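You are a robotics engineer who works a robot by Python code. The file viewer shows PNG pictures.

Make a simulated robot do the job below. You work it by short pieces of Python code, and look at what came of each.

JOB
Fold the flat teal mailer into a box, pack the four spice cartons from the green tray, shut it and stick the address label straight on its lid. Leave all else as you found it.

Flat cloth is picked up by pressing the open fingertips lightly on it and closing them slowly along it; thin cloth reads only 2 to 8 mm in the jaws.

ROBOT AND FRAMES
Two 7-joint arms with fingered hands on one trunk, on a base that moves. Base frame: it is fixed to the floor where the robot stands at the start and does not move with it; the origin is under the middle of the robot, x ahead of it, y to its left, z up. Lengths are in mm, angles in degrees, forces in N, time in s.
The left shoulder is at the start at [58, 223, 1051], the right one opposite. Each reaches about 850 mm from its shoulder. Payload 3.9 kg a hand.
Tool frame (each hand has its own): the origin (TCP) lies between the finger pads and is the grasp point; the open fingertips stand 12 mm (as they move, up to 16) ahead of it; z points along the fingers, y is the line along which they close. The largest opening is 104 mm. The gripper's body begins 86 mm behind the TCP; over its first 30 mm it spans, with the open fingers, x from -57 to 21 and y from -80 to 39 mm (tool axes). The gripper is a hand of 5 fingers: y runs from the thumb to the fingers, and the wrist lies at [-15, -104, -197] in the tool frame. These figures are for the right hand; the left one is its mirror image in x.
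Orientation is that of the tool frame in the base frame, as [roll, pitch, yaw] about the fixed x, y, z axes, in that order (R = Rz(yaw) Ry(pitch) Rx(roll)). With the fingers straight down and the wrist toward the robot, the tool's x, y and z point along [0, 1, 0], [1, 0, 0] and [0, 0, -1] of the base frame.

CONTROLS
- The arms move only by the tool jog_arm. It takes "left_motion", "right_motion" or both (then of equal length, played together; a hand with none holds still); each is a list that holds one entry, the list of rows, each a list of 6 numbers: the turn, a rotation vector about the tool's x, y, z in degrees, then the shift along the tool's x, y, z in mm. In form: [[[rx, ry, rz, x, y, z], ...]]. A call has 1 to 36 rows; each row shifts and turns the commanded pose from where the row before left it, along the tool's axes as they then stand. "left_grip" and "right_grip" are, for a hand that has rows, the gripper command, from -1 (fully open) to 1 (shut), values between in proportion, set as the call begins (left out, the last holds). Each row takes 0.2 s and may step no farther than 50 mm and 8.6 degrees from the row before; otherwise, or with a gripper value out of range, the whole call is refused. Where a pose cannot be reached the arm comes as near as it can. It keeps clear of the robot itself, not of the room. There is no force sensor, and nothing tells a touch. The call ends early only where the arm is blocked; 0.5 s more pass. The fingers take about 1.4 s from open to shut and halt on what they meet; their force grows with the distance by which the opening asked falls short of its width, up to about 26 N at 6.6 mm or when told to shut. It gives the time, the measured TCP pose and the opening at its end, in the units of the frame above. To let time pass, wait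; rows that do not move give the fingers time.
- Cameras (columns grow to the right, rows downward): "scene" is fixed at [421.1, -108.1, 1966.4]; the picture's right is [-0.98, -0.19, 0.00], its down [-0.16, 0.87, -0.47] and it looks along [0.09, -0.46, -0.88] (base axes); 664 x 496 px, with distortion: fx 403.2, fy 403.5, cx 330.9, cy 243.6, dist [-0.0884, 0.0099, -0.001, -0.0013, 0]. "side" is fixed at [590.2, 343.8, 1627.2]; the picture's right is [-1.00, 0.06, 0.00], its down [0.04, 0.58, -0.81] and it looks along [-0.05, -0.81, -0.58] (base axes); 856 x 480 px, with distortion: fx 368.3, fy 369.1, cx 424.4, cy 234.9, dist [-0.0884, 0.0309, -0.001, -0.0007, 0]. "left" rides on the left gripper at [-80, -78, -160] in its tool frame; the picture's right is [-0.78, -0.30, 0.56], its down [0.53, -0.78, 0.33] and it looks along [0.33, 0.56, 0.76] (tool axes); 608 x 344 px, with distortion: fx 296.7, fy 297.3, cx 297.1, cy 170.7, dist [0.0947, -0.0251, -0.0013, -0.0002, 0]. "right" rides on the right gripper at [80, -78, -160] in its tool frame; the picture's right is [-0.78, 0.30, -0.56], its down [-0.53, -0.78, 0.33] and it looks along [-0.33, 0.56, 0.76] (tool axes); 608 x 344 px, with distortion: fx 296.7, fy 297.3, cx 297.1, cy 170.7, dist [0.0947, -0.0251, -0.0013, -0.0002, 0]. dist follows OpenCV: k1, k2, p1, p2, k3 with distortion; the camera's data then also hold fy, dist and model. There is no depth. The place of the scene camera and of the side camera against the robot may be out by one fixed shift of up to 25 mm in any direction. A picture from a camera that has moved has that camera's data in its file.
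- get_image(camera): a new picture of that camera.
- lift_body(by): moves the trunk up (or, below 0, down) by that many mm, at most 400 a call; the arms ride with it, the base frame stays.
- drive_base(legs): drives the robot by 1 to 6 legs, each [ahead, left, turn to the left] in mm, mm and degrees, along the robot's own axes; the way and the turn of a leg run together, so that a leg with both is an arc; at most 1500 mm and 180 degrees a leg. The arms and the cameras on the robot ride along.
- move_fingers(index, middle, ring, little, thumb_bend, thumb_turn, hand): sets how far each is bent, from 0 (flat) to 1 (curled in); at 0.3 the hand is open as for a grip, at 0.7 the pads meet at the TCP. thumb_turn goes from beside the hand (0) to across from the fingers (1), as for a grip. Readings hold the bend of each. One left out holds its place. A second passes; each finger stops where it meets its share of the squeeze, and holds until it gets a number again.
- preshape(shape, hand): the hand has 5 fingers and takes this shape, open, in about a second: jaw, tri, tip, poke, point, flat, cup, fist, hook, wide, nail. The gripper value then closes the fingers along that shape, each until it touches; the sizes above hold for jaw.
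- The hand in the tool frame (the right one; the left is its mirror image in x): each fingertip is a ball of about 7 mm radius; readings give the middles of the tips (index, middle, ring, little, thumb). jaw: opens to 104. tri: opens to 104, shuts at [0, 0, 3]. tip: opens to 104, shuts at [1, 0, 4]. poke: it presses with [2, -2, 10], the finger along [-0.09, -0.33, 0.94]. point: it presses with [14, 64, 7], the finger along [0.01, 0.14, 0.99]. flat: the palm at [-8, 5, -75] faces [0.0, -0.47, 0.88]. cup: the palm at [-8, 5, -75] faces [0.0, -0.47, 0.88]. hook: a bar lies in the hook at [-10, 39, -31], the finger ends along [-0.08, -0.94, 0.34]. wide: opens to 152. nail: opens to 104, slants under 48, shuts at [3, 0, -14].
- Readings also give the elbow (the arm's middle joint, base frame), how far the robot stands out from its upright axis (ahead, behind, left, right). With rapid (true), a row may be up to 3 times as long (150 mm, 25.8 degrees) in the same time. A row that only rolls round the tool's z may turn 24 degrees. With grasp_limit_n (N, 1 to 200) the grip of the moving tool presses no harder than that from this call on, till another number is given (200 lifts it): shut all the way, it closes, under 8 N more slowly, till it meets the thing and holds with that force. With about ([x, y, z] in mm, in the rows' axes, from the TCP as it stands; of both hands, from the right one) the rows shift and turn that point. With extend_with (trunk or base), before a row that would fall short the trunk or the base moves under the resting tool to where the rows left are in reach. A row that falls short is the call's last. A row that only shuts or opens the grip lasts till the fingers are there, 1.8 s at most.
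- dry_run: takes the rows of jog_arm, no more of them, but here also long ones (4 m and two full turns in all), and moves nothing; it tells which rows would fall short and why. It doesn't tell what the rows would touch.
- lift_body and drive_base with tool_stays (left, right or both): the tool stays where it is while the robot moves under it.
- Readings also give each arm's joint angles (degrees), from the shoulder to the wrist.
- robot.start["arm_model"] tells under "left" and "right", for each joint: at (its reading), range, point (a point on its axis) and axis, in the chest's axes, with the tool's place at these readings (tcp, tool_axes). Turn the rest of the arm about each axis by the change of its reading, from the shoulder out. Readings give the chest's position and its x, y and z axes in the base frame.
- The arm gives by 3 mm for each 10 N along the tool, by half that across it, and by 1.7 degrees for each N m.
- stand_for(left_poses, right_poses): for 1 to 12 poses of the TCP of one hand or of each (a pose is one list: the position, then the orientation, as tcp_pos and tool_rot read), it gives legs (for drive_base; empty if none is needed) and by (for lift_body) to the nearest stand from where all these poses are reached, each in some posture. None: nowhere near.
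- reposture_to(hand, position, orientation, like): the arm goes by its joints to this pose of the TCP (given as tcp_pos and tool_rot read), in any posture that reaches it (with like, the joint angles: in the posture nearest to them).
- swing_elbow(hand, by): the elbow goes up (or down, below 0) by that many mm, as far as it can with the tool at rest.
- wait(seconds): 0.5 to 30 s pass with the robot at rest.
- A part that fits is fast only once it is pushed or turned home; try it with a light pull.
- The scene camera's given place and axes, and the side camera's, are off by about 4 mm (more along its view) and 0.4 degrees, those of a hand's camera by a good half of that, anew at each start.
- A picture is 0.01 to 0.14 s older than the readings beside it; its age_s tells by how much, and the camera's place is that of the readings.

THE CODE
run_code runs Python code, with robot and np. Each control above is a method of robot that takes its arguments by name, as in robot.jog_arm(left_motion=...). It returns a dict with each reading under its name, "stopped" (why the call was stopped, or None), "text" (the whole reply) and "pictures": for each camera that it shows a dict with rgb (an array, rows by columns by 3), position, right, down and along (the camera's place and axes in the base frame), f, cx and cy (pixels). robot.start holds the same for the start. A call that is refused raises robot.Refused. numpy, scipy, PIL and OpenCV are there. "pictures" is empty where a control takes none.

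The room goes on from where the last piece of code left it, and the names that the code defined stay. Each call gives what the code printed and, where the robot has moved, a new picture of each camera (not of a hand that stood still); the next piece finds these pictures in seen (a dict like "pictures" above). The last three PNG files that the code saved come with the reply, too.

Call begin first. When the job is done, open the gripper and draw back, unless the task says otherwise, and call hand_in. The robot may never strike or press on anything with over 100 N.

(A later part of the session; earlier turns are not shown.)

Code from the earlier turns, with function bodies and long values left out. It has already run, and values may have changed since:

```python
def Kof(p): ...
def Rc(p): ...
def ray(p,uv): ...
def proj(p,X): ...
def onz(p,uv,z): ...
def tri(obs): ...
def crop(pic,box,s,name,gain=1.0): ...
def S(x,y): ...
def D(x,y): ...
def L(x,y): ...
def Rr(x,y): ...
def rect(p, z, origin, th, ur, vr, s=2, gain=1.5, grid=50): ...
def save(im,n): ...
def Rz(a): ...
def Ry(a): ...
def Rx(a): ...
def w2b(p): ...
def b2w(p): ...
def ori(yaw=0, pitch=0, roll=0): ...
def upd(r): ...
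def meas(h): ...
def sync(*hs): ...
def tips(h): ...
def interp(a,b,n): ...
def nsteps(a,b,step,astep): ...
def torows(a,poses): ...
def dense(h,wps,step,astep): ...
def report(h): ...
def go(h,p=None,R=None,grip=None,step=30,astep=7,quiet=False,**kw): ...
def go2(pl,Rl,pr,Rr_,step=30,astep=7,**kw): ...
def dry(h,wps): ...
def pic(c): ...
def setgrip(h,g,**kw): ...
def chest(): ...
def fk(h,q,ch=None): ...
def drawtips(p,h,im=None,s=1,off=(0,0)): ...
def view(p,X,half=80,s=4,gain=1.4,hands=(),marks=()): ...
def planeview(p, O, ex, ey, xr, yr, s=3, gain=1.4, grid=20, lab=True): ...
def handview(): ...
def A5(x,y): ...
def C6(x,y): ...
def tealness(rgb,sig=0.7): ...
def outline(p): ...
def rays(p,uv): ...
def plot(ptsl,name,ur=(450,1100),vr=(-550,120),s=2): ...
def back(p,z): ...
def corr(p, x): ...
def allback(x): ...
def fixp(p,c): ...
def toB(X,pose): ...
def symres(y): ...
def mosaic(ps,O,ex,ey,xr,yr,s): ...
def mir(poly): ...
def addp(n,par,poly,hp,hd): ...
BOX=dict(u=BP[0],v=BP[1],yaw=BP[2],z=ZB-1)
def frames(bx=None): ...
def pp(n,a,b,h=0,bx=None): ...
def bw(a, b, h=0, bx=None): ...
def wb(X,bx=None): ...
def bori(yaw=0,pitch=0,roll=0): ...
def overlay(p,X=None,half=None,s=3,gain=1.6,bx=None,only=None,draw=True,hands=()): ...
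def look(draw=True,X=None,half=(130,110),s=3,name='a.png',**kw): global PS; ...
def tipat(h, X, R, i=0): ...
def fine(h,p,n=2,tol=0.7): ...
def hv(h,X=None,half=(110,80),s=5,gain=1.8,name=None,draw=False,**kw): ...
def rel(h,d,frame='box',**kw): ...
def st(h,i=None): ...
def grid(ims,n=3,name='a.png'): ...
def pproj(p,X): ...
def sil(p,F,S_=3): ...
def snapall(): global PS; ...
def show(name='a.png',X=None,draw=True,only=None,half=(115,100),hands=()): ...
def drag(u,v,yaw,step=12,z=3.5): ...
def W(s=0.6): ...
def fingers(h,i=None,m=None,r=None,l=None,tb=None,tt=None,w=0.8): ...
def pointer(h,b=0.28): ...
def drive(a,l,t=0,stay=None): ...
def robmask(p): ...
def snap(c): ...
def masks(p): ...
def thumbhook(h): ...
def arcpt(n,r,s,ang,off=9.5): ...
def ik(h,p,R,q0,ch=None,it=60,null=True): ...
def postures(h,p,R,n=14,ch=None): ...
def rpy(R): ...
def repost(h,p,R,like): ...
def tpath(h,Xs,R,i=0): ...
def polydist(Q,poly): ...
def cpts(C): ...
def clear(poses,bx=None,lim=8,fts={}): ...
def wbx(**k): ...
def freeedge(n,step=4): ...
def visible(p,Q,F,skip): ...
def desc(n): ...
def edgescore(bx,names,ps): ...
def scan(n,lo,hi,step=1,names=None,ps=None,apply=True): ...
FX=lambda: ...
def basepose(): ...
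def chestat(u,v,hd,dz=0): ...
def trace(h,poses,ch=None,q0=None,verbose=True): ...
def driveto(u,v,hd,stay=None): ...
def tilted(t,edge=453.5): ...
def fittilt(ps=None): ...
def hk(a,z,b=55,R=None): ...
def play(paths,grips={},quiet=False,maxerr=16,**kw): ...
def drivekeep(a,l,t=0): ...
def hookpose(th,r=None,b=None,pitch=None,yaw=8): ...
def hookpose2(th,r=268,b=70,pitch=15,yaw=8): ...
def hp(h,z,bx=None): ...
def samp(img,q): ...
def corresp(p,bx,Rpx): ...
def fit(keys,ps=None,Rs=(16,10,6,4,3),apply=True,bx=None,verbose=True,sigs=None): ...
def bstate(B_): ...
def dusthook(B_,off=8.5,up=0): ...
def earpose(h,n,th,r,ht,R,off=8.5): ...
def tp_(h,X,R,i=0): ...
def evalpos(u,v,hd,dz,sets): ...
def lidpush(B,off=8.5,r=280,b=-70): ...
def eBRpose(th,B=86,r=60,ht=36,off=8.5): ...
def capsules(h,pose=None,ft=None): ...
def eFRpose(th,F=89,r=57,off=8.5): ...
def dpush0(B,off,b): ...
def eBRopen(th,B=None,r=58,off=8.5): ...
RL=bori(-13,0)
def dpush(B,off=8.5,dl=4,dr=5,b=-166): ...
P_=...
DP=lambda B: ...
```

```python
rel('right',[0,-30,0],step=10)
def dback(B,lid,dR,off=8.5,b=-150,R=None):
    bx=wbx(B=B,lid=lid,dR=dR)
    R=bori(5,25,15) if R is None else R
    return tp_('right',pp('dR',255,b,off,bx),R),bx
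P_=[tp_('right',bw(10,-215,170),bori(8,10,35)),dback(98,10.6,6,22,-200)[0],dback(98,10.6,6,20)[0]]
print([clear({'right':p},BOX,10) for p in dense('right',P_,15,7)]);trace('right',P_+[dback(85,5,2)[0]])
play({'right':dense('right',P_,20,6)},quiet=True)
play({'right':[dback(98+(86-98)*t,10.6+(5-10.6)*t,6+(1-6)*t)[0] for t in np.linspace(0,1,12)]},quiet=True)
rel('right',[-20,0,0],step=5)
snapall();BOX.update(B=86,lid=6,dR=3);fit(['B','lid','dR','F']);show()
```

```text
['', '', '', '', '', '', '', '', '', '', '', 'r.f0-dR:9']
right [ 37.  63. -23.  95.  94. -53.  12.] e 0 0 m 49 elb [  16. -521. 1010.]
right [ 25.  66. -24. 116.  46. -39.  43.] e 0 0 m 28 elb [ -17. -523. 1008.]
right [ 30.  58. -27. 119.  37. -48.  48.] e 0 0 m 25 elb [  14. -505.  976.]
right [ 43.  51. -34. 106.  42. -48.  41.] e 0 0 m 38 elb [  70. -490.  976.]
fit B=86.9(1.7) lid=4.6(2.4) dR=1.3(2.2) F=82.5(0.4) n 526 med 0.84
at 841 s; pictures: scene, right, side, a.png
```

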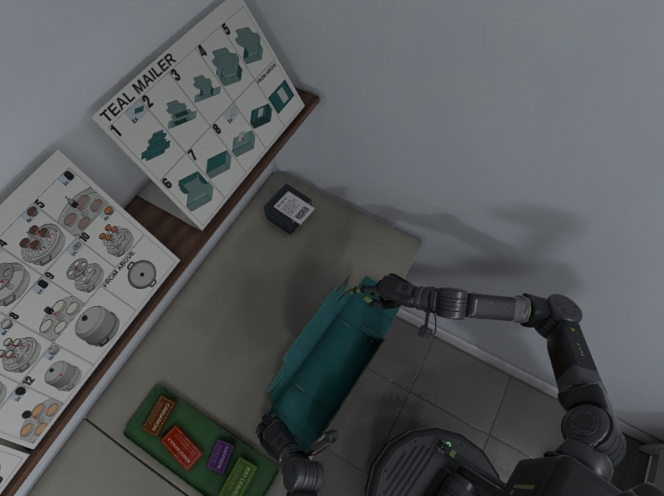

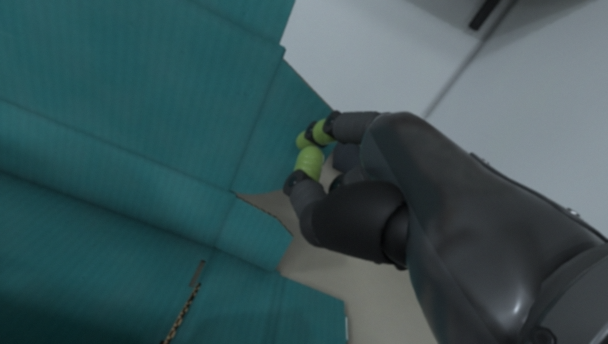

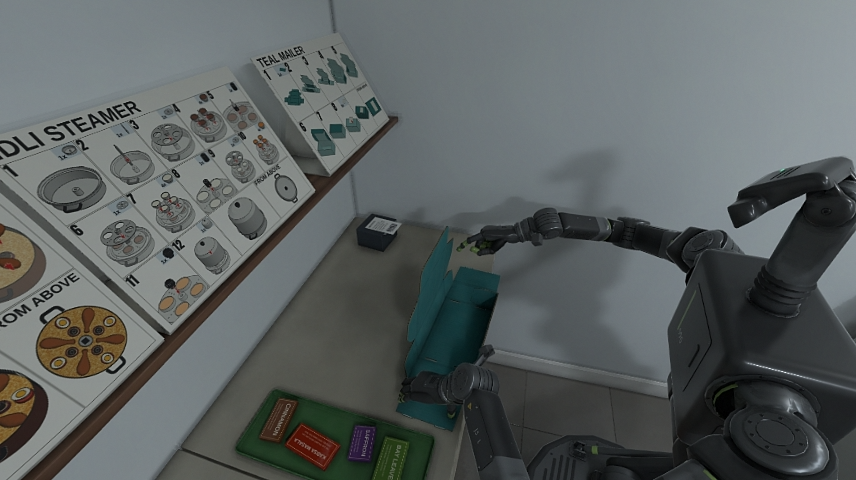

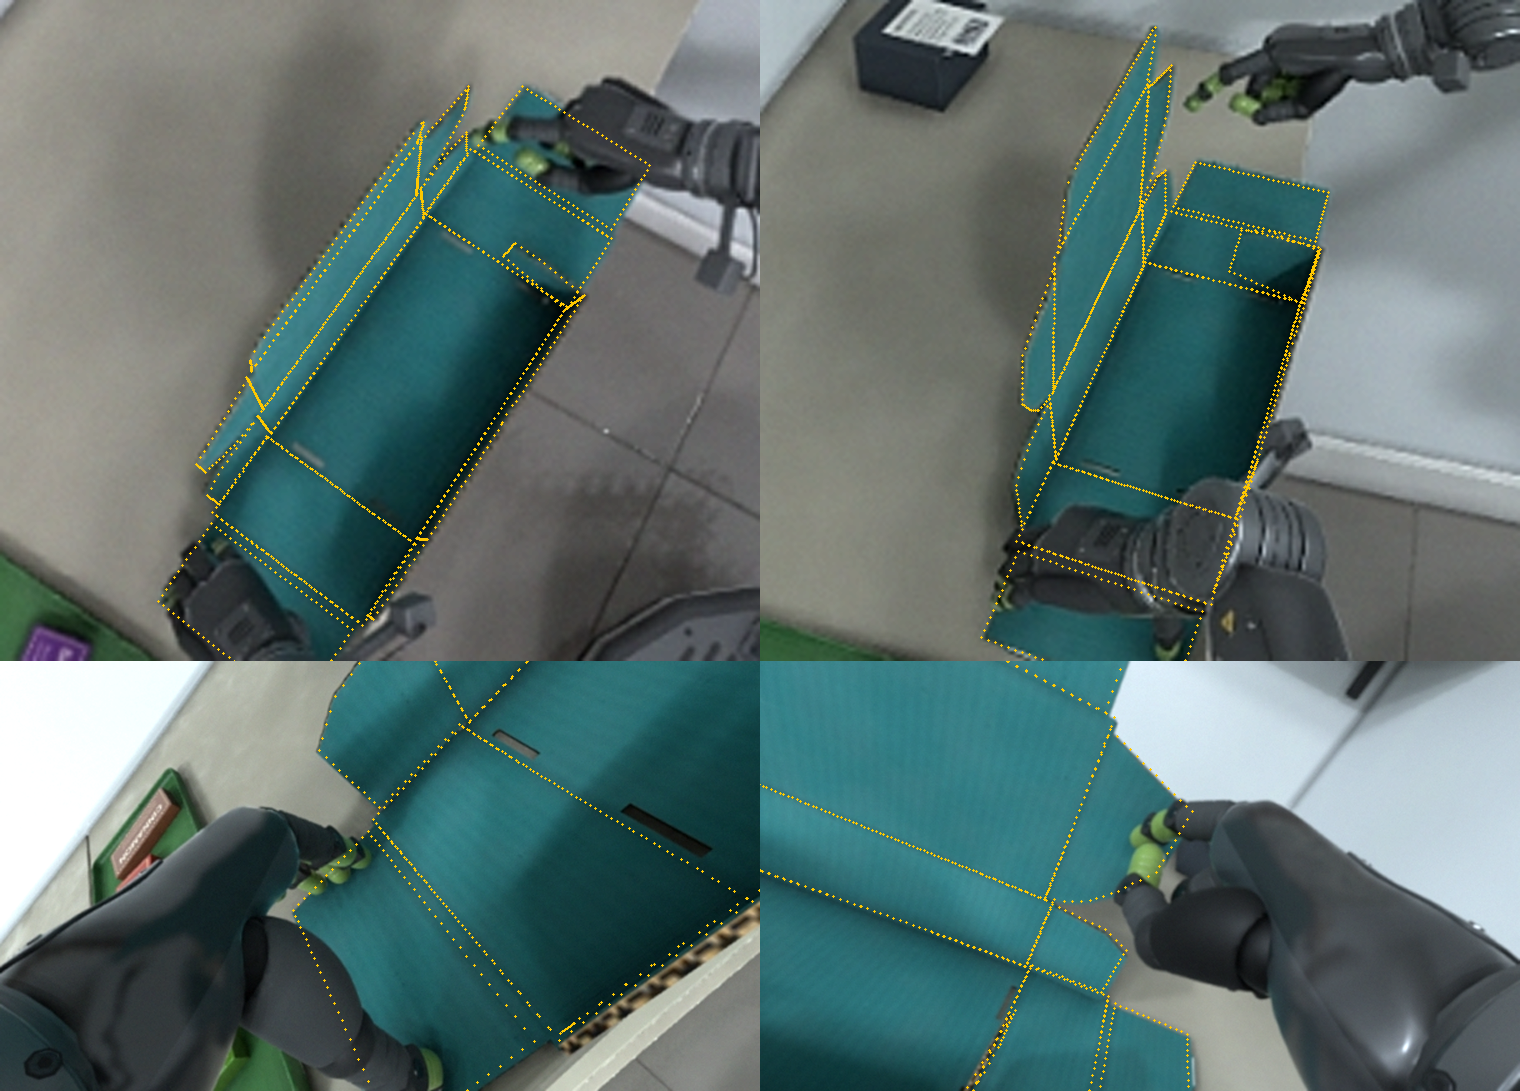

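```python
pe=lambda th,r=60,ht=32,off=8.5:eBRpose(th,87,r,ht,off)[0]
P_=[tp_('right',bw(30,-235,140),bori(0,5,25)),pe(0,115,70,15),pe(0,105,34,18)]
print([clear({'right':p},BOX,10) for p in dense('right',P_+[pe(0,60,34,15)],20,7)])
play({'right':dense('right',P_,25,6)},quiet=True)
HL=(bw(-3,70,-2),bori(-1,0,0))
PL=[(bw(0,238,110),RL),(bw(-22,200,110),HL[1]),(bw(-22,70,110),HL[1]),(bw(-6,70,95),HL[1]),(bw(-4,70,16),HL[1])]
print([clear({'left':p},BOX,5) for p in dense('left',PL,25,7)][2:])
play({'left':dense('left',PL,18,6)},quiet=True);go('left',*HL,step=4)
go('right',*pe(0,60,34,15),step=10)
snapall();fit(['B','lid','dR','F','u','v','yaw']);show()
```

```text
['', '', '', '', '', '', '', '', '', '', '', '', '', 'r.f0-eBR:6', 'r.f0-eBR:5 r.th-eBR:4']
['', '', '', '', '', '', '', '', '', '', '', '', '', '', '', 'l.f1-base:4 l.th-base:3 l.th-F:4']
left tcp [ 524.7 -104.8  793.1] err [ 1.3 -1.4  9.7] aerr [-0.6 -1.5  0.1] w 102.6 elb [ 353.  219. 1013.] q [ 72  13 -86  84  31 -77  80]
right tcp [ 528.8 -369.3  816.7] err [-1.   0.9 -1.1] aerr [0.  0.1 0.1] w 96.3 elb [ 150. -453.  980.] q [ 56  39 -40  55  91 -65   0]
fit B=85.3(1.1) lid=6.3(1.5) dR=4.4(4.5) F=83.5(1.3) u=517.7(0.7) v=-173.7(0.8) yaw=-5.8(0.2) n 443 med 0.55
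at 855 s; pictures: scene, right, left, side, a.png
```

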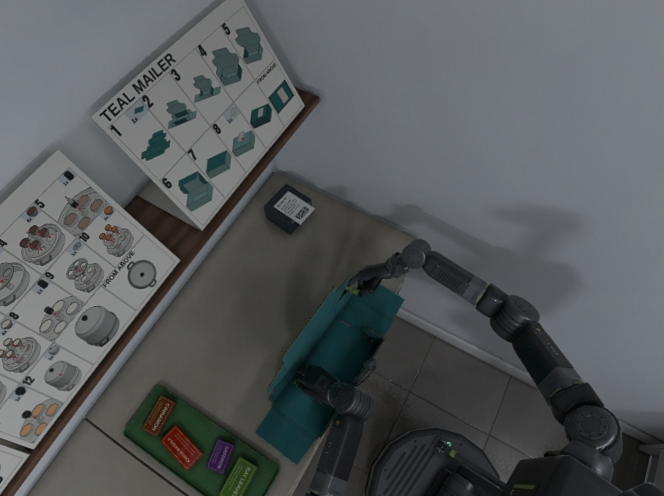

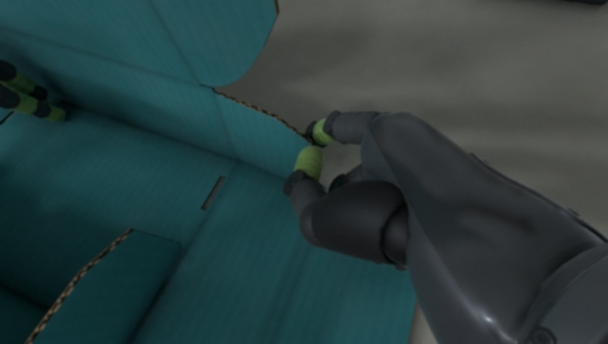

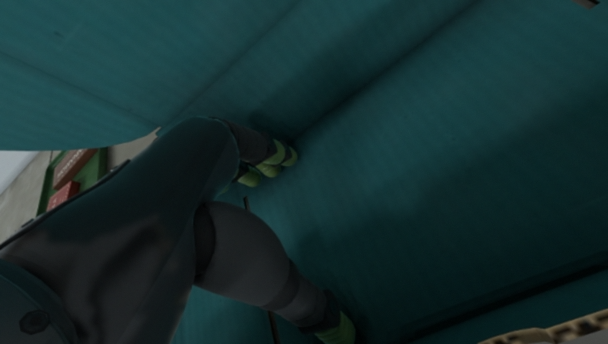

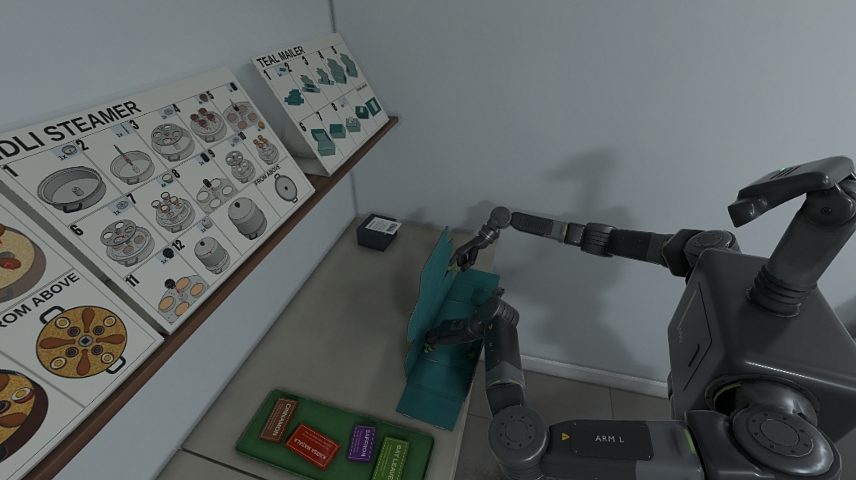

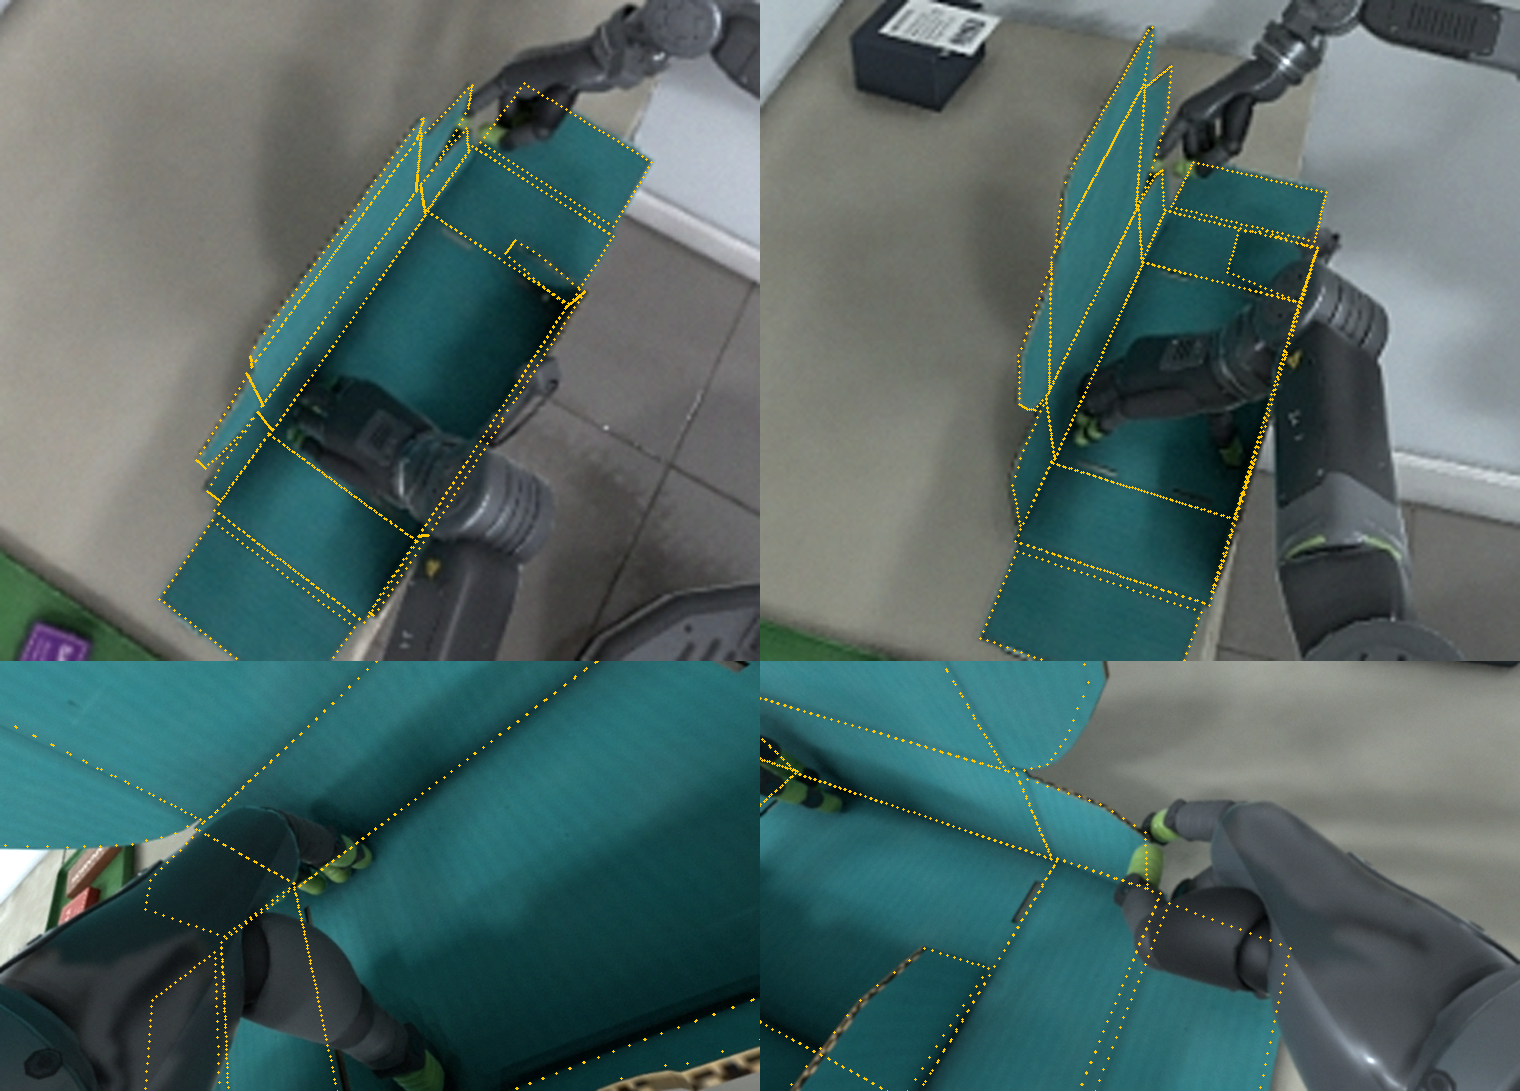

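```python
def eBRpose(th,B=87,r=58,ht=None,off=8.5):
    bx=wbx(B=B,eBR=max(th,0))
    roll=np.interp(th,[0,30,80,125],[38,36,20,10]);pit=np.interp(th,[0,45,90,125],[-10,-14,-16,-12])
    if ht is None: ht=np.interp(th,[0,55,100,125],[30,30,50,54])
    return tp_('right',pp('eBR',76+ht,-(117+r),-off,bx),bori(0,pit,roll)),bx
for th in (0,20,40,60,75,90,100,110,124):
    p,b=eBRpose(th);print(th,clear({'right':p},b,16),clear({'right':p,'left':None},b,-99))
play({'right':[eBRpose(t)[0] for t in np.arange(0,61,5.)]})
snapall();BOX.update(eBR=58);fit(['B','lid','eBR']);show()
```

```text
0 r.f0-eBR:-1 r.th-eBR:10 HANDS cam-cam:195
20 r.f0-eBR:0 r.th-eBR:6 HANDS cam-cam:190
40 r.f0-eBR:0 r.th-eBR:4 HANDS cam-cam:171
60 r.f0-eBR:-1 r.th-eBR:5 HANDS cam-cam:139
75 r.f0-eBR:-1 r.th-eBR:10 HANDS cam-cam:116
90 r.th-eFR:8 r.f0-eBR:-1 HANDS cam-cam:96
100 r.th-eFR:10 r.f0-eBR:0 HANDS cam-cam:83
110 r.th-eFR:14 r.f0-eBR:0 HANDS cam-cam:69
124 r.f1-eFR:15 r.f0-eBR:0 HANDS cam-cam:52
right tcp [ 470.4 -342.7  826.8] err [-0.4 -0.1 -0.5] aerr [-0.  -0.1 -0.4] w 96.3 elb [ 106. -484.  995.] q [ 54  48 -46  80  81 -67  19]
fit B=89.7(0.7) lid=9.4(1.0) eBR=56.0(2.2) n 596 med 0.55
at 858 s; pictures: scene, right, left, side, a.png
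```

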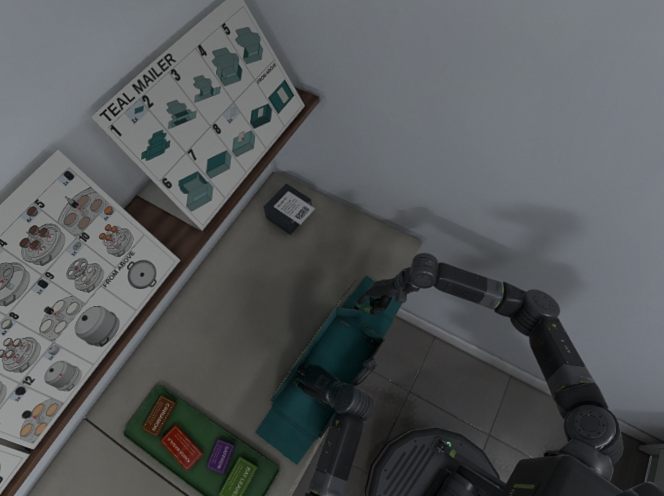

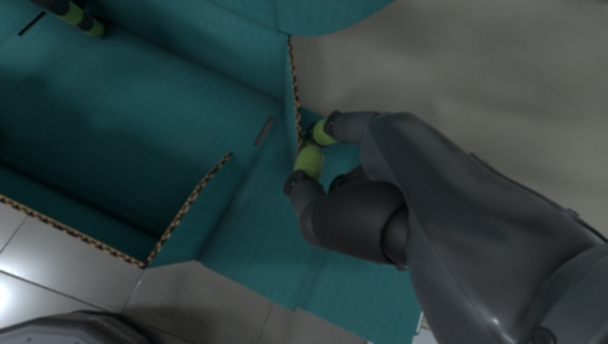

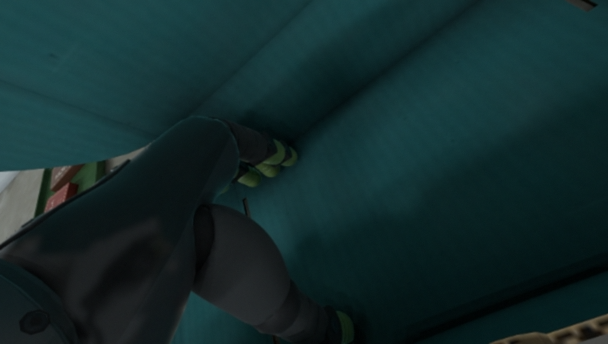

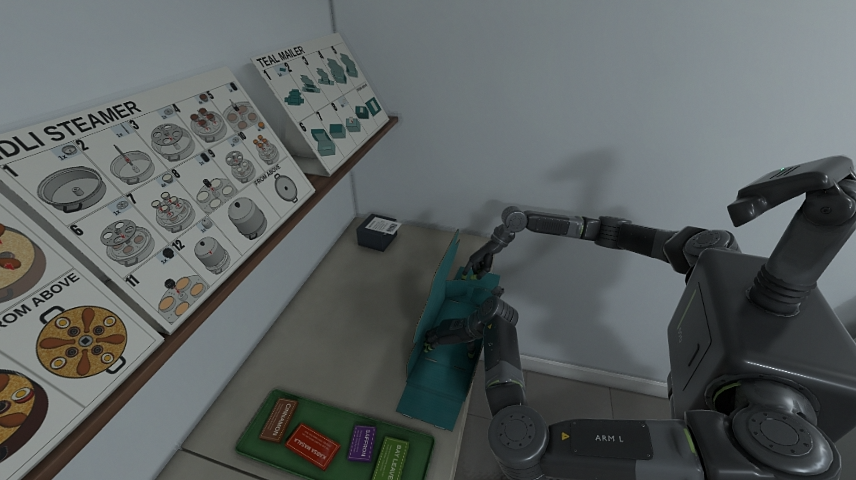

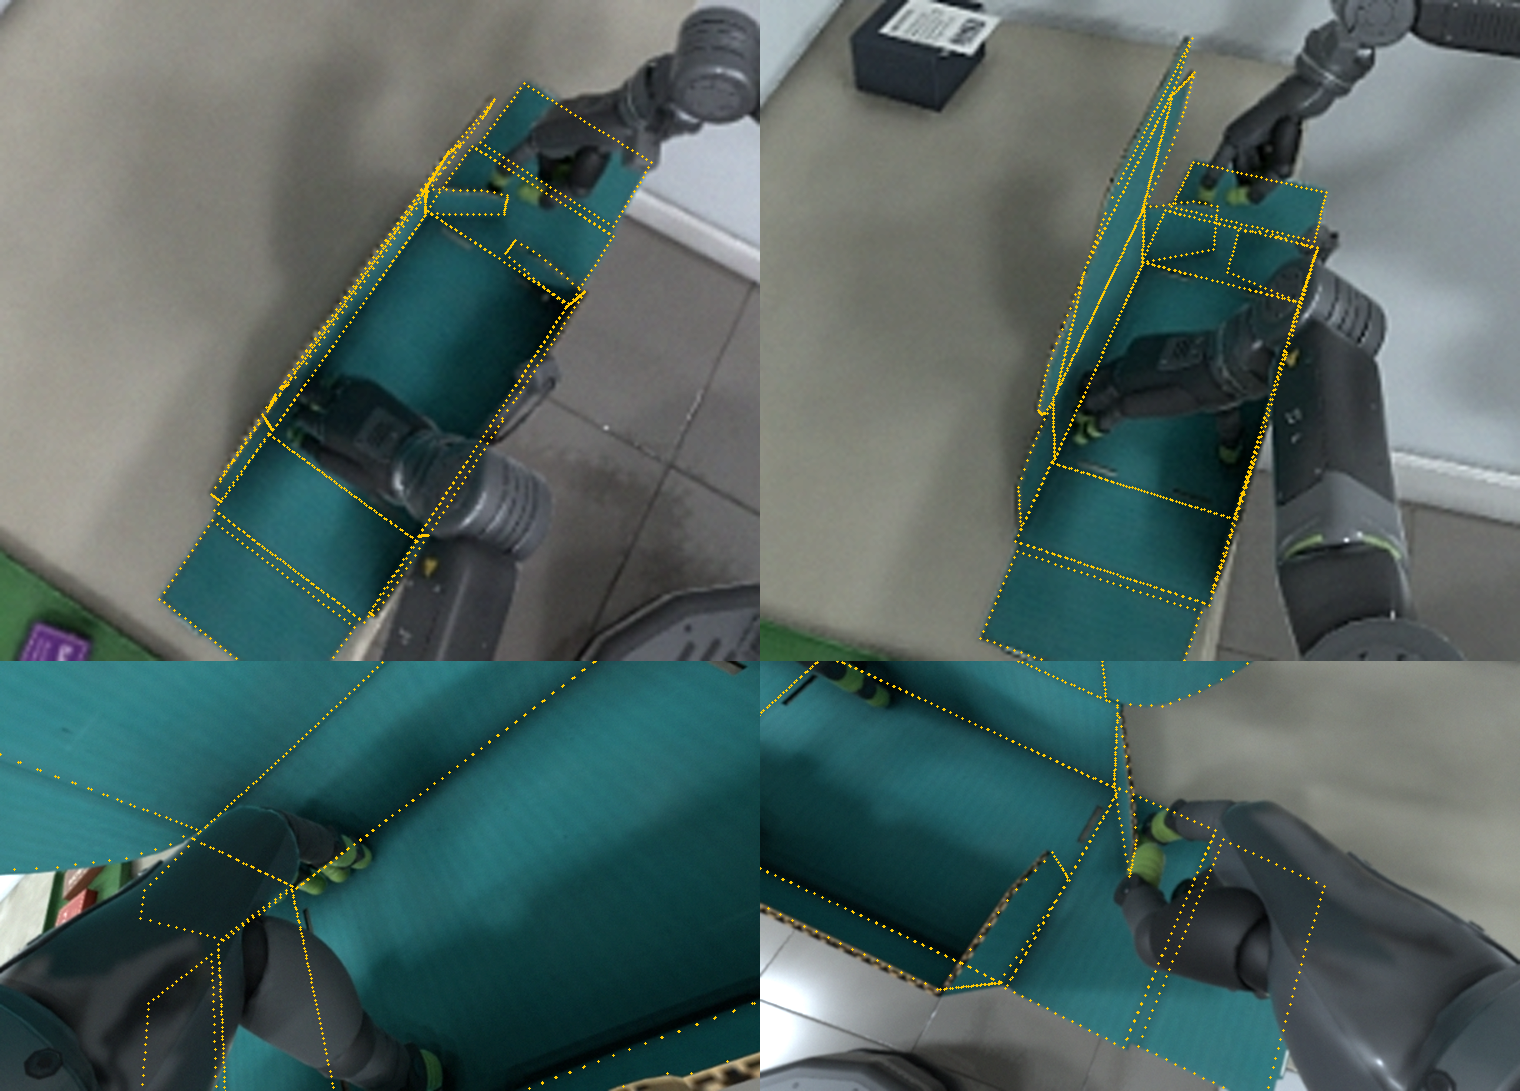

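```python
play({'right':[eBRpose(t,87,56)[0] for t in list(np.arange(65,121,5.))+[123]]},quiet=True)
snapall();BOX.update(eBR=120);scan('B',60,95,2);fit(['B','lid','eBR'])
play({'right':[eBRpose(t,85,56,54,o)[0] for t,o in zip(np.arange(118,69,-5.),np.linspace(9,16,10))]},quiet=True)
snapall();BOX.update(eBR=88);scan('B',60,95,2);fit(['B','lid','eBR','eFR','F']);show()
```

```text
scan B [(88.0, 31.3), (74.0, 15.8)]
fit B=87.8(0.9) lid=8.9(1.2) eBR=121.8(1.2) n 593 med 0.67
scan B [(88.0, 34.3)]
fit B=86.8(0.8) lid=9.9(1.1) eBR=86.4(0.8) eFR=85.2(1.4) F=83.0(0.5) n 673 med 0.59
at 869 s; pictures: scene, right, side, a.png
```

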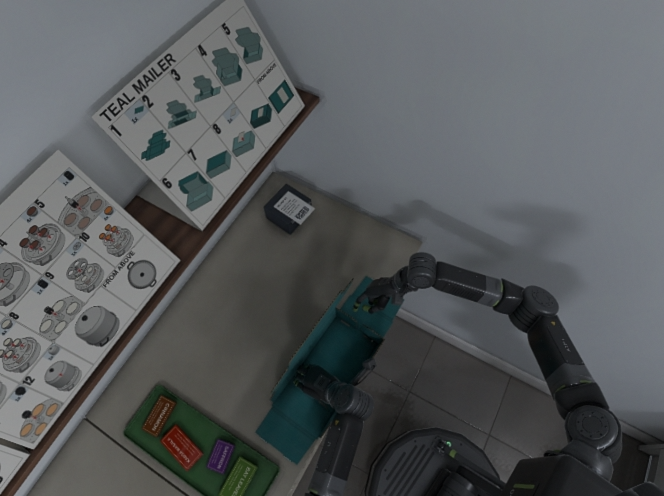

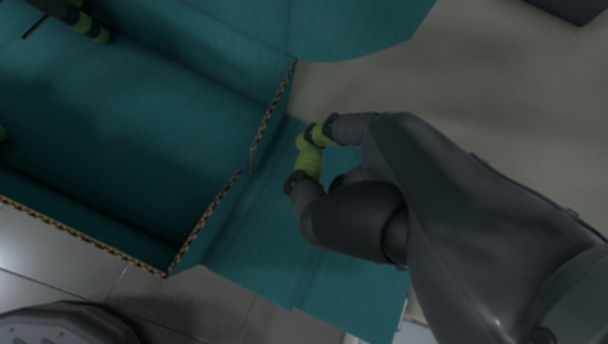

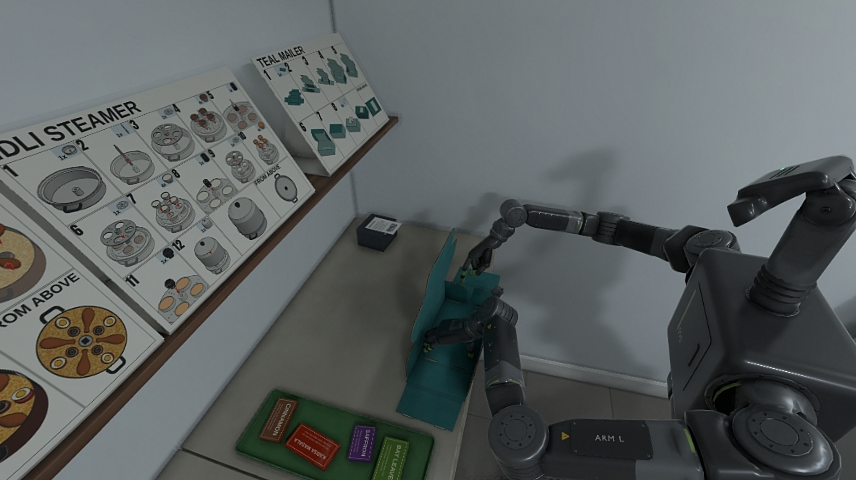

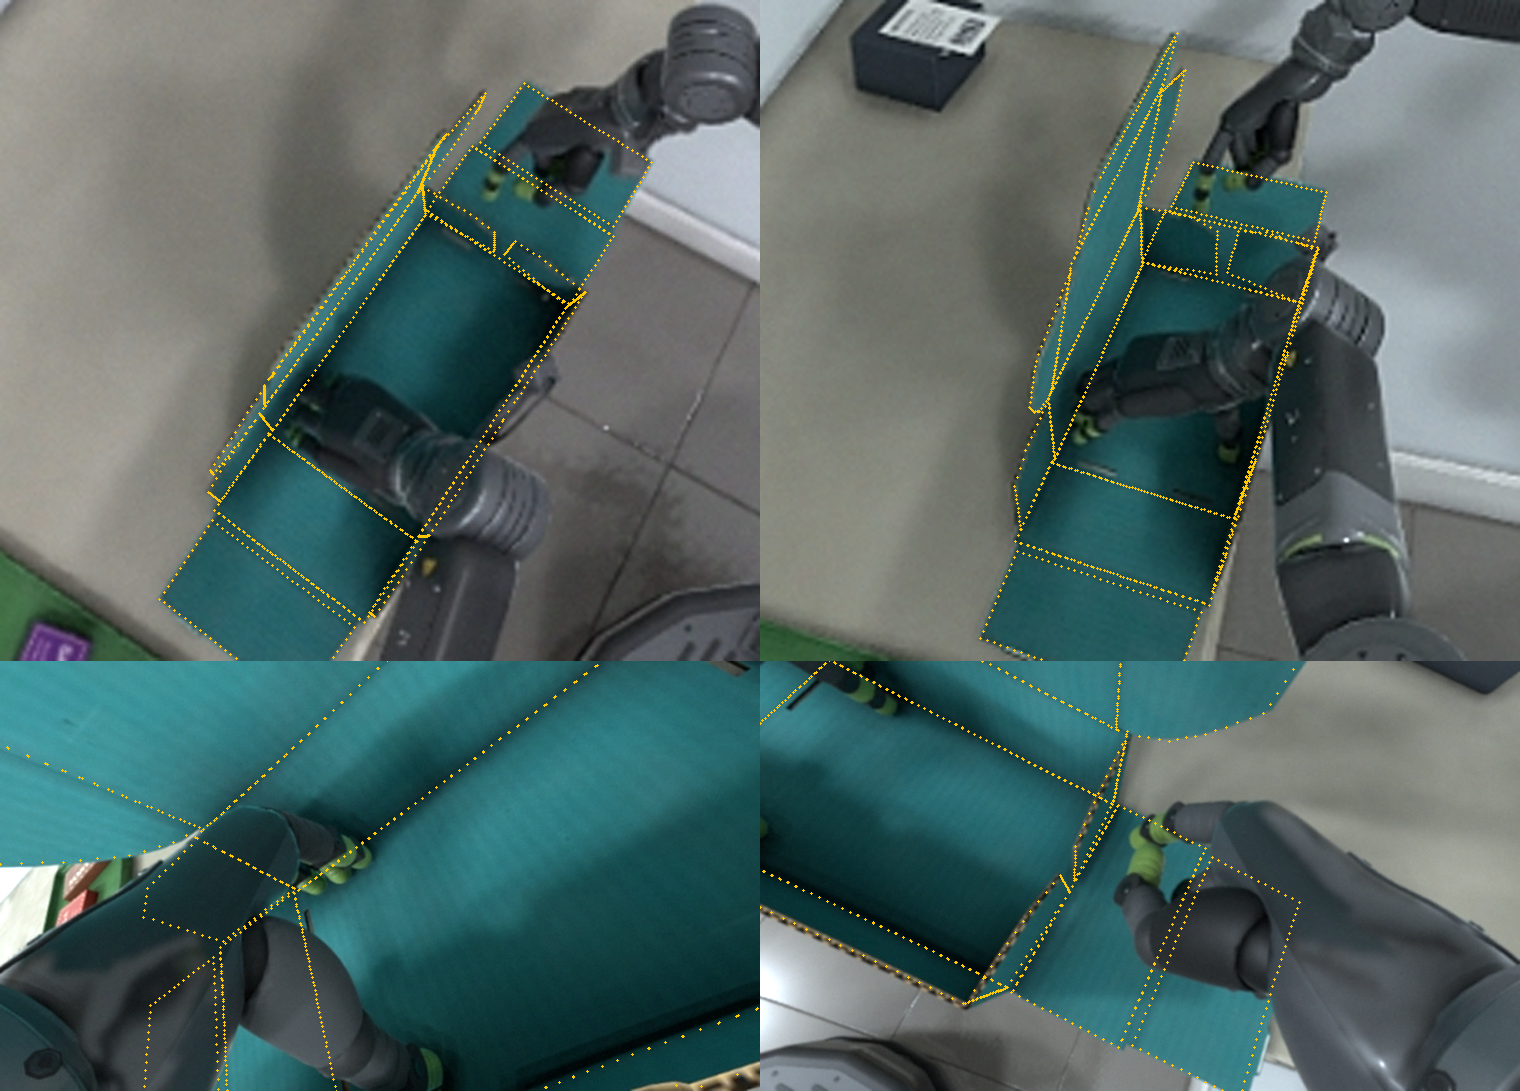

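```python
BOX['dR']=3
P_=[tp_('right',bw(15,-160,120),bori(3,5,15)),dback(87,10,3,22)[0]]
print([clear({'right':p},BOX,10) for p in dense('right',P_,15,7)])
play({'right':dense('right',P_,20,6)},quiet=True)
play({'right':[dback(87,10+(2-10)*t,3+(0-3)*t)[0] for t in np.linspace(0,1,8)]},quiet=True)
rel('right',[-20,0,0],step=5)
snapall();BOX.update(B=85,lid=5,dR=1);fit(['B','lid','dR'])
RF=bori(5,35,10)
fp=lambda F,off=8.5:tp_('right',pp('F',-76-62,-95,-off,wbx(F=F)),RF)
P_=[tp_('right',bw(-105,-110,150),RF),fp(83,22)]
print([clear({'right':p},BOX,10)+clear({'right':p,'left':None},BOX,-99)[5:] for p in dense('right',P_+[fp(91)],25,7)]);trace('right',P_)
```

```text
['', '', '', '', '', '', '', '']
fit B=84.7(1.3) lid=5.4(1.8) dR=-0.2(2.0) n 587 med 0.69
[' cam-th:107', ' cam-th:99', ' cam-th:90', ' cam-th:86', ' cam-th:82', ' cam-f0:77', ' cam-f0:74', ' cam-f0:78', ' cam-f0:85', ' cam-f0:93', ' cam-f0:103', 'r.f0-F:-9 cam-f0:95']
right [  2.  67. -26. 142.  -9. -47.  80.] e 0 0 m 2 elb [ -70. -515.  995.]
right [ -6.  53. -29. 130. -25. -38.  79.] e 0 0 m 14 elb [ -95. -467.  926.]
at 876 s; pictures: scene, right, side
```

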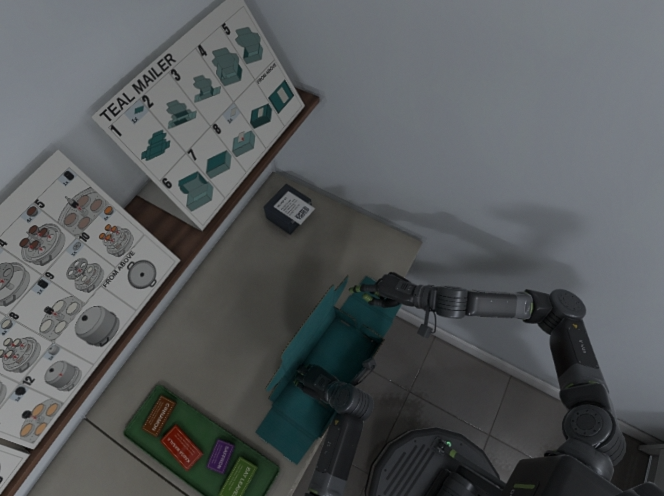

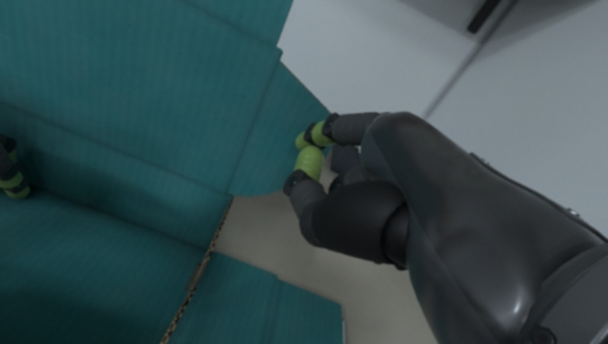

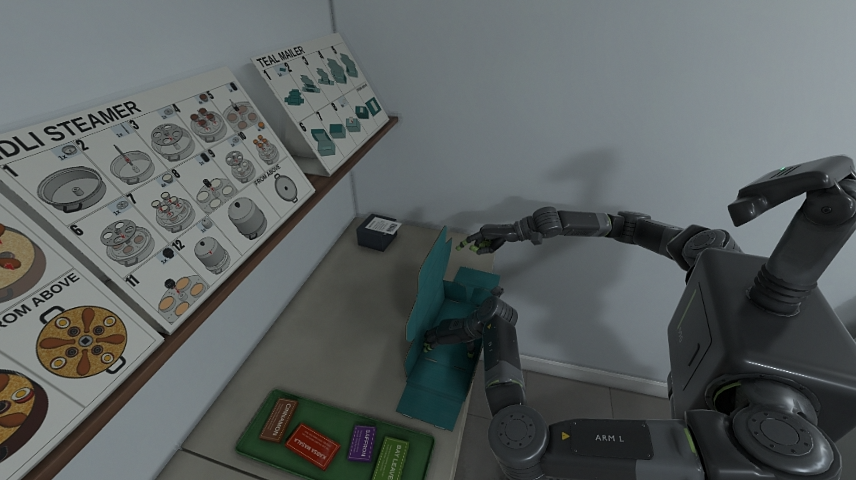

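```python
def side(S): return ('right',-1) if S=='R' else ('left',1)
def sbx(S,o,rho=0,**k): return wbx(**{'o'+S:o,'s'+S:rho/2,'i'+S:rho/2},**k)
def under(S,o,r=62,off=8.5,a=None):
    h,sg=side(S);bx=sbx(S,o)
    R=bori(-sg*np.interp(o,[0,90],[8,25]),np.interp(o,[0,30,90],[84,78,62]),0)
    a=np.interp(o,[8,30],[-64,-50]) if a is None else a
    return tp_(h,pp('o'+S,a,sg*(121+r),-off,bx),R),bx
def rollp(S,o,rho,r=40,off=8.5,a=-25):
    h,sg=side(S);bx=sbx(S,o,rho)
    R=bori(-sg*15,np.interp(o+rho,[70,190],[15,0]),-sg*np.interp(o+rho,[70,130,190],[42,22,5]))
    return tp_(h,pp('i'+S,a,sg*(205+r),-off,bx),R),bx
for o in (-10,0,20,45,70,91):
    p,b=under('R',o);b['oR']=max(o,0);print(o,clear({'right':p},b,10),clear({'right':p,'left':None},b,-99))
for o,rho in ((67,0),(80,15),(88,40),(88,70),(88,90),(88,105)):
    p,b=rollp('R',o,rho);print(o,rho,clear({'right':p},b,12),clear({'right':p,'left':None},b,-99))
RF=bori(10,60,10)
sets={'pinch':('right',[(bw(-10,-100,90),bori(40,10,0)),(bw(-10,-135,100),bori(85,35,0)),(bw(-10,-100,50),bori(85,10,0)),(bw(-10,-116,25),bori(85,0,0))]),
'under':('right',[fp(88)]+[under('R',o)[0] for o in (-10,20,45,70,91)]),'roll':('right',[rollp('R',o,r)[0] for o,r in ((60,0),(88,40),(88,105))]),'hold':('left',[HL])}
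for u,v,hd,dz in [(-22,7,-10,0),(-62,14,-10,0),(-80,0,-10,0),(-100,0,-8,0),(-70,-10,-8,0)]:
    evalpos(u,v,hd,dz,sets)
```

```text
-10 r.f0-oR:8 r.f0-table:9 HANDS cam-f0:228
0 r.f0-oR:-1 r.f0-sR:5 r.f0-table:9 HANDS cam-f0:222
20 r.f0-oR:-1 r.f0-sR:2 r.f0-iR:8 HANDS cam-f0:207
45 r.f0-oR:-1 r.f0-sR:1 r.f0-iR:5 HANDS cam-f0:184
70 r.f0-oR:0 r.f0-sR:5 r.f0-iR:8 HANDS cam-f0:157
91 r.f0-eFR:0 r.f0-oR:0 r.f0-sR:6 HANDS cam-f0:135
67 0 r.f0-iR:0 r.th-iR:8 HANDS cam-f0:159
80 15 r.f0-iR:0 HANDS cam-th:121
88 40 r.f0-iR:-1 HANDS cam-th:84
88 70 r.f0-iR:0 HANDS cam-th:67
88 90 r.f0-iR:-1 HANDS cam-th:64
88 105 r.f0-iR:-1 HANDS cam-palm:59
(-22, 7, -10, 0)  pinch:e0 m20 ev-479| under:e0 m34 ev-414| roll:e0 m30 ev-495| hold:e0 m35 ev216|
(-62, 14, -10, 0)  pinch:e2 m9 ev-451| under:e0 m30 ev-405| roll:e0 m40 ev-475| hold:e0 m31 ev202|
(-80, 0, -10, 0)  pinch:e14 m16 ev-451| under:e0 m25 ev-413| roll:e0 m43 ev-480| hold:e0 m32 ev194|
(-100, 0, -8, 0)  pinch:e21 m2 ev-443| under:e0 m17 ev-409| roll:e0 m46 ev-476| hold:e0 m27 ev179|
(-70, -10, -8, 0)  pinch:e0 m18 ev-471| under:e0 m32 ev-423| roll:e0 m38 ev-496| hold:e0 m32 ev195|
at 876 s; pictures: none, as the robot has not moved
```

```python
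P_=[tp_('right',bw(-20,-130,150),bori(10,55,10)),tp_('right',bw(-100,-110,115),RF),fp(83,22)]
trace('right',P_)
print([clear({'right':p},BOX,10) for p in dense('right',P_,20,7)])
```

```text
right [  1.  38. -13. 116. -22. -15.  68.] e 0 0 m 28 elb [ -62. -417.  872.]
right [-18.  20.  -2. 120. -34.   2.  62.] e 0 0 m 24 elb [-147. -313.  840.]
right [-19.  11.  -1. 110. -30.  13.  51.] e 0 0 m 34 elb [-147. -264.  829.]
['', '', '', '', '', '', '', '', '', '', '', 'r.f0-F:8', '']
at 876 s; pictures: none, as the robot has not moved
```

```python
P_=[tp_('right',bw(-20,-130,155),bori(10,50,10)),tp_('right',bw(-108,-110,125),RF),fp(83,22)]
play({'right':dense('right',P_,20,6)})
play({'right':[fp(83,14)]+[fp(F) for F in (83,85,87,89,90.5)]},quiet=True)
play({'right':[fp(89),fp(87),fp(85,14),fp(85,24)]},quiet=True)
snapall();BOX.update(F=88);fit(['F','eFR','B','lid'])
P_=[under('R',0,62,0,-115)[0],under('R',0,62,20,-110)[0],under('R',0,62,20,-64)[0]]
print([clear({'right':p},BOX,8) for p in dense('right',P_,20,7)]);trace('right',P_)
play({'right':dense('right',P_[:2],20,6)})
snapall();show(hands=('right',))
```

```text
right tcp [ 368.1 -263.9  786.4] err [-4.8  0.5 -0.6] aerr [-0.1 -0.1 -0.3] w 0.0 elb [-149. -255.  827.] q [-19  10   0 111 -36  14  56]
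fit F=98.3(4.6) eFR=82.9(6.6) B=84.4(1.1) lid=6.0(1.6) n 542 med 0.65
['', '', '', '', '', '', '', '', '', '', '']
right [ -1.  10.   8.  63. -12.  66.  24.] e 0 0 m 33 elb [ -55. -277.  810.]
right [ 2. 14. -1. 54. -2. 71. 18.] e 0 0 m 37 elb [ -39. -300.  814.]
right [11. 15. -7. 45.  3. 72. 16.] e 0 0 m 38 elb [  10. -313.  821.]
right tcp [ 383.9 -359.4  700. ] err [ 0.3 -0.  -2.2] aerr [ 0.1 -0.3 -0.4] w 0.0 elb [ -30. -265.  809.] q [  3   6  14  55 -19  72  26]
at 890 s; pictures: scene, right, side, a.png
```

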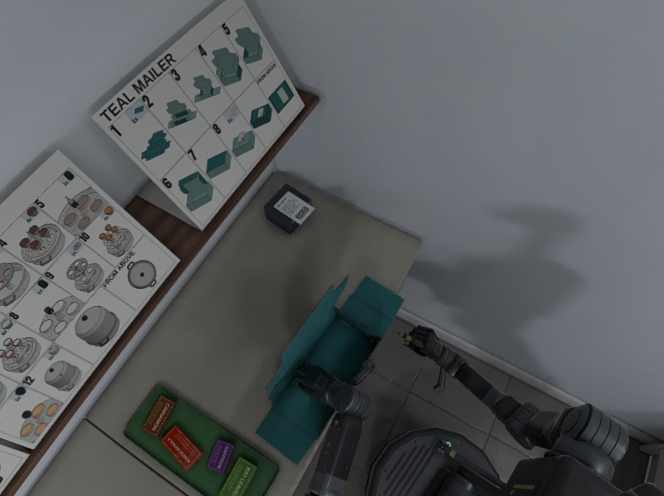

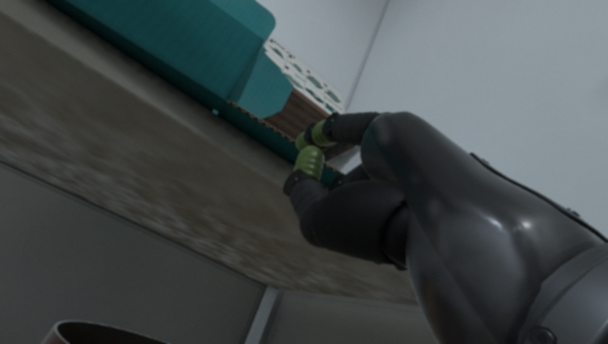

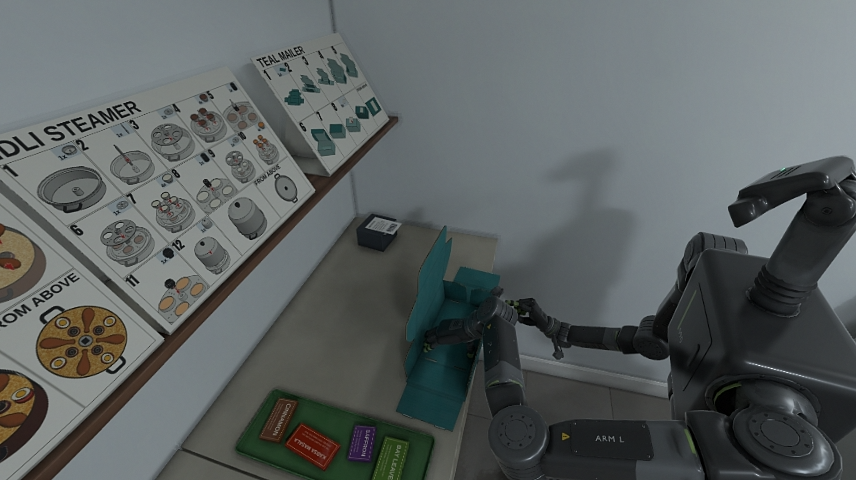

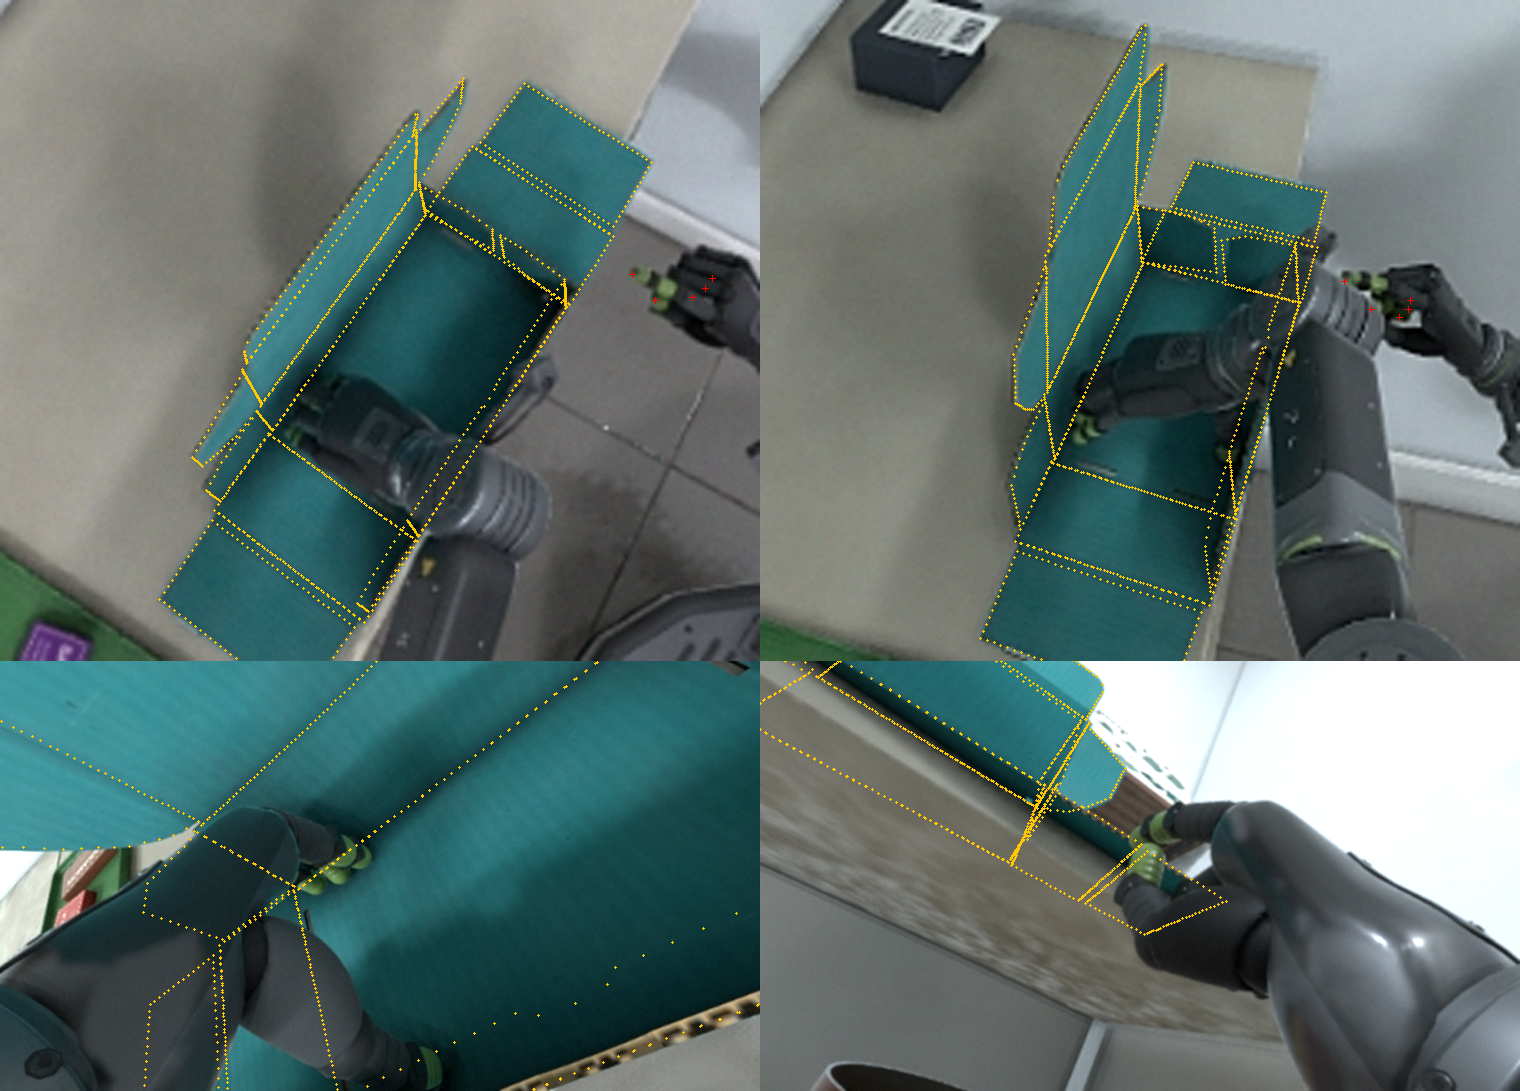

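```python
BOX.update(F=88,eFR=85);scan('F',78,95,1);fit(['F'])
go('right',*under('R',0,62,20,-64)[0],step=10)
play({'right':[under('R',0,62,15)[0],under('R',0,62,10)[0]]+[under('R',o)[0] for o in np.arange(3,46,3.)]})
snapall();BOX.update(oR=45,sR=0,iR=0);fit(['oR','iR','u','v','yaw']);show(hands=('right',))
```

```text
scan F [(89.0, 14.5), (78.0, 6.8)]
fit F=129.0(31.9) n 539 med 0.66
right tcp [ 430.  -364.3  701.8] err [ 0.7 -0.3 -0.4] aerr [ 0.1  0.  -0.2] w 0.0 elb [  18. -275.  813.] q [ 11   7  13  45 -20  72  25]
right tcp [ 436.4 -356.5  761.9] err [ 0.2 -0.4 -0.2] aerr [ 0.  -0.2 -0. ] w 0.0 elb [ -42. -308.  815.] q [  2  15   6  75 -24  48  42]
fit oR=44.5(1.3) iR=2.3(3.3) u=518.2(0.4) v=-174.3(0.7) yaw=-5.5(0.1) n 578 med 0.57
at 898 s; pictures: scene, right, side, a.png
```

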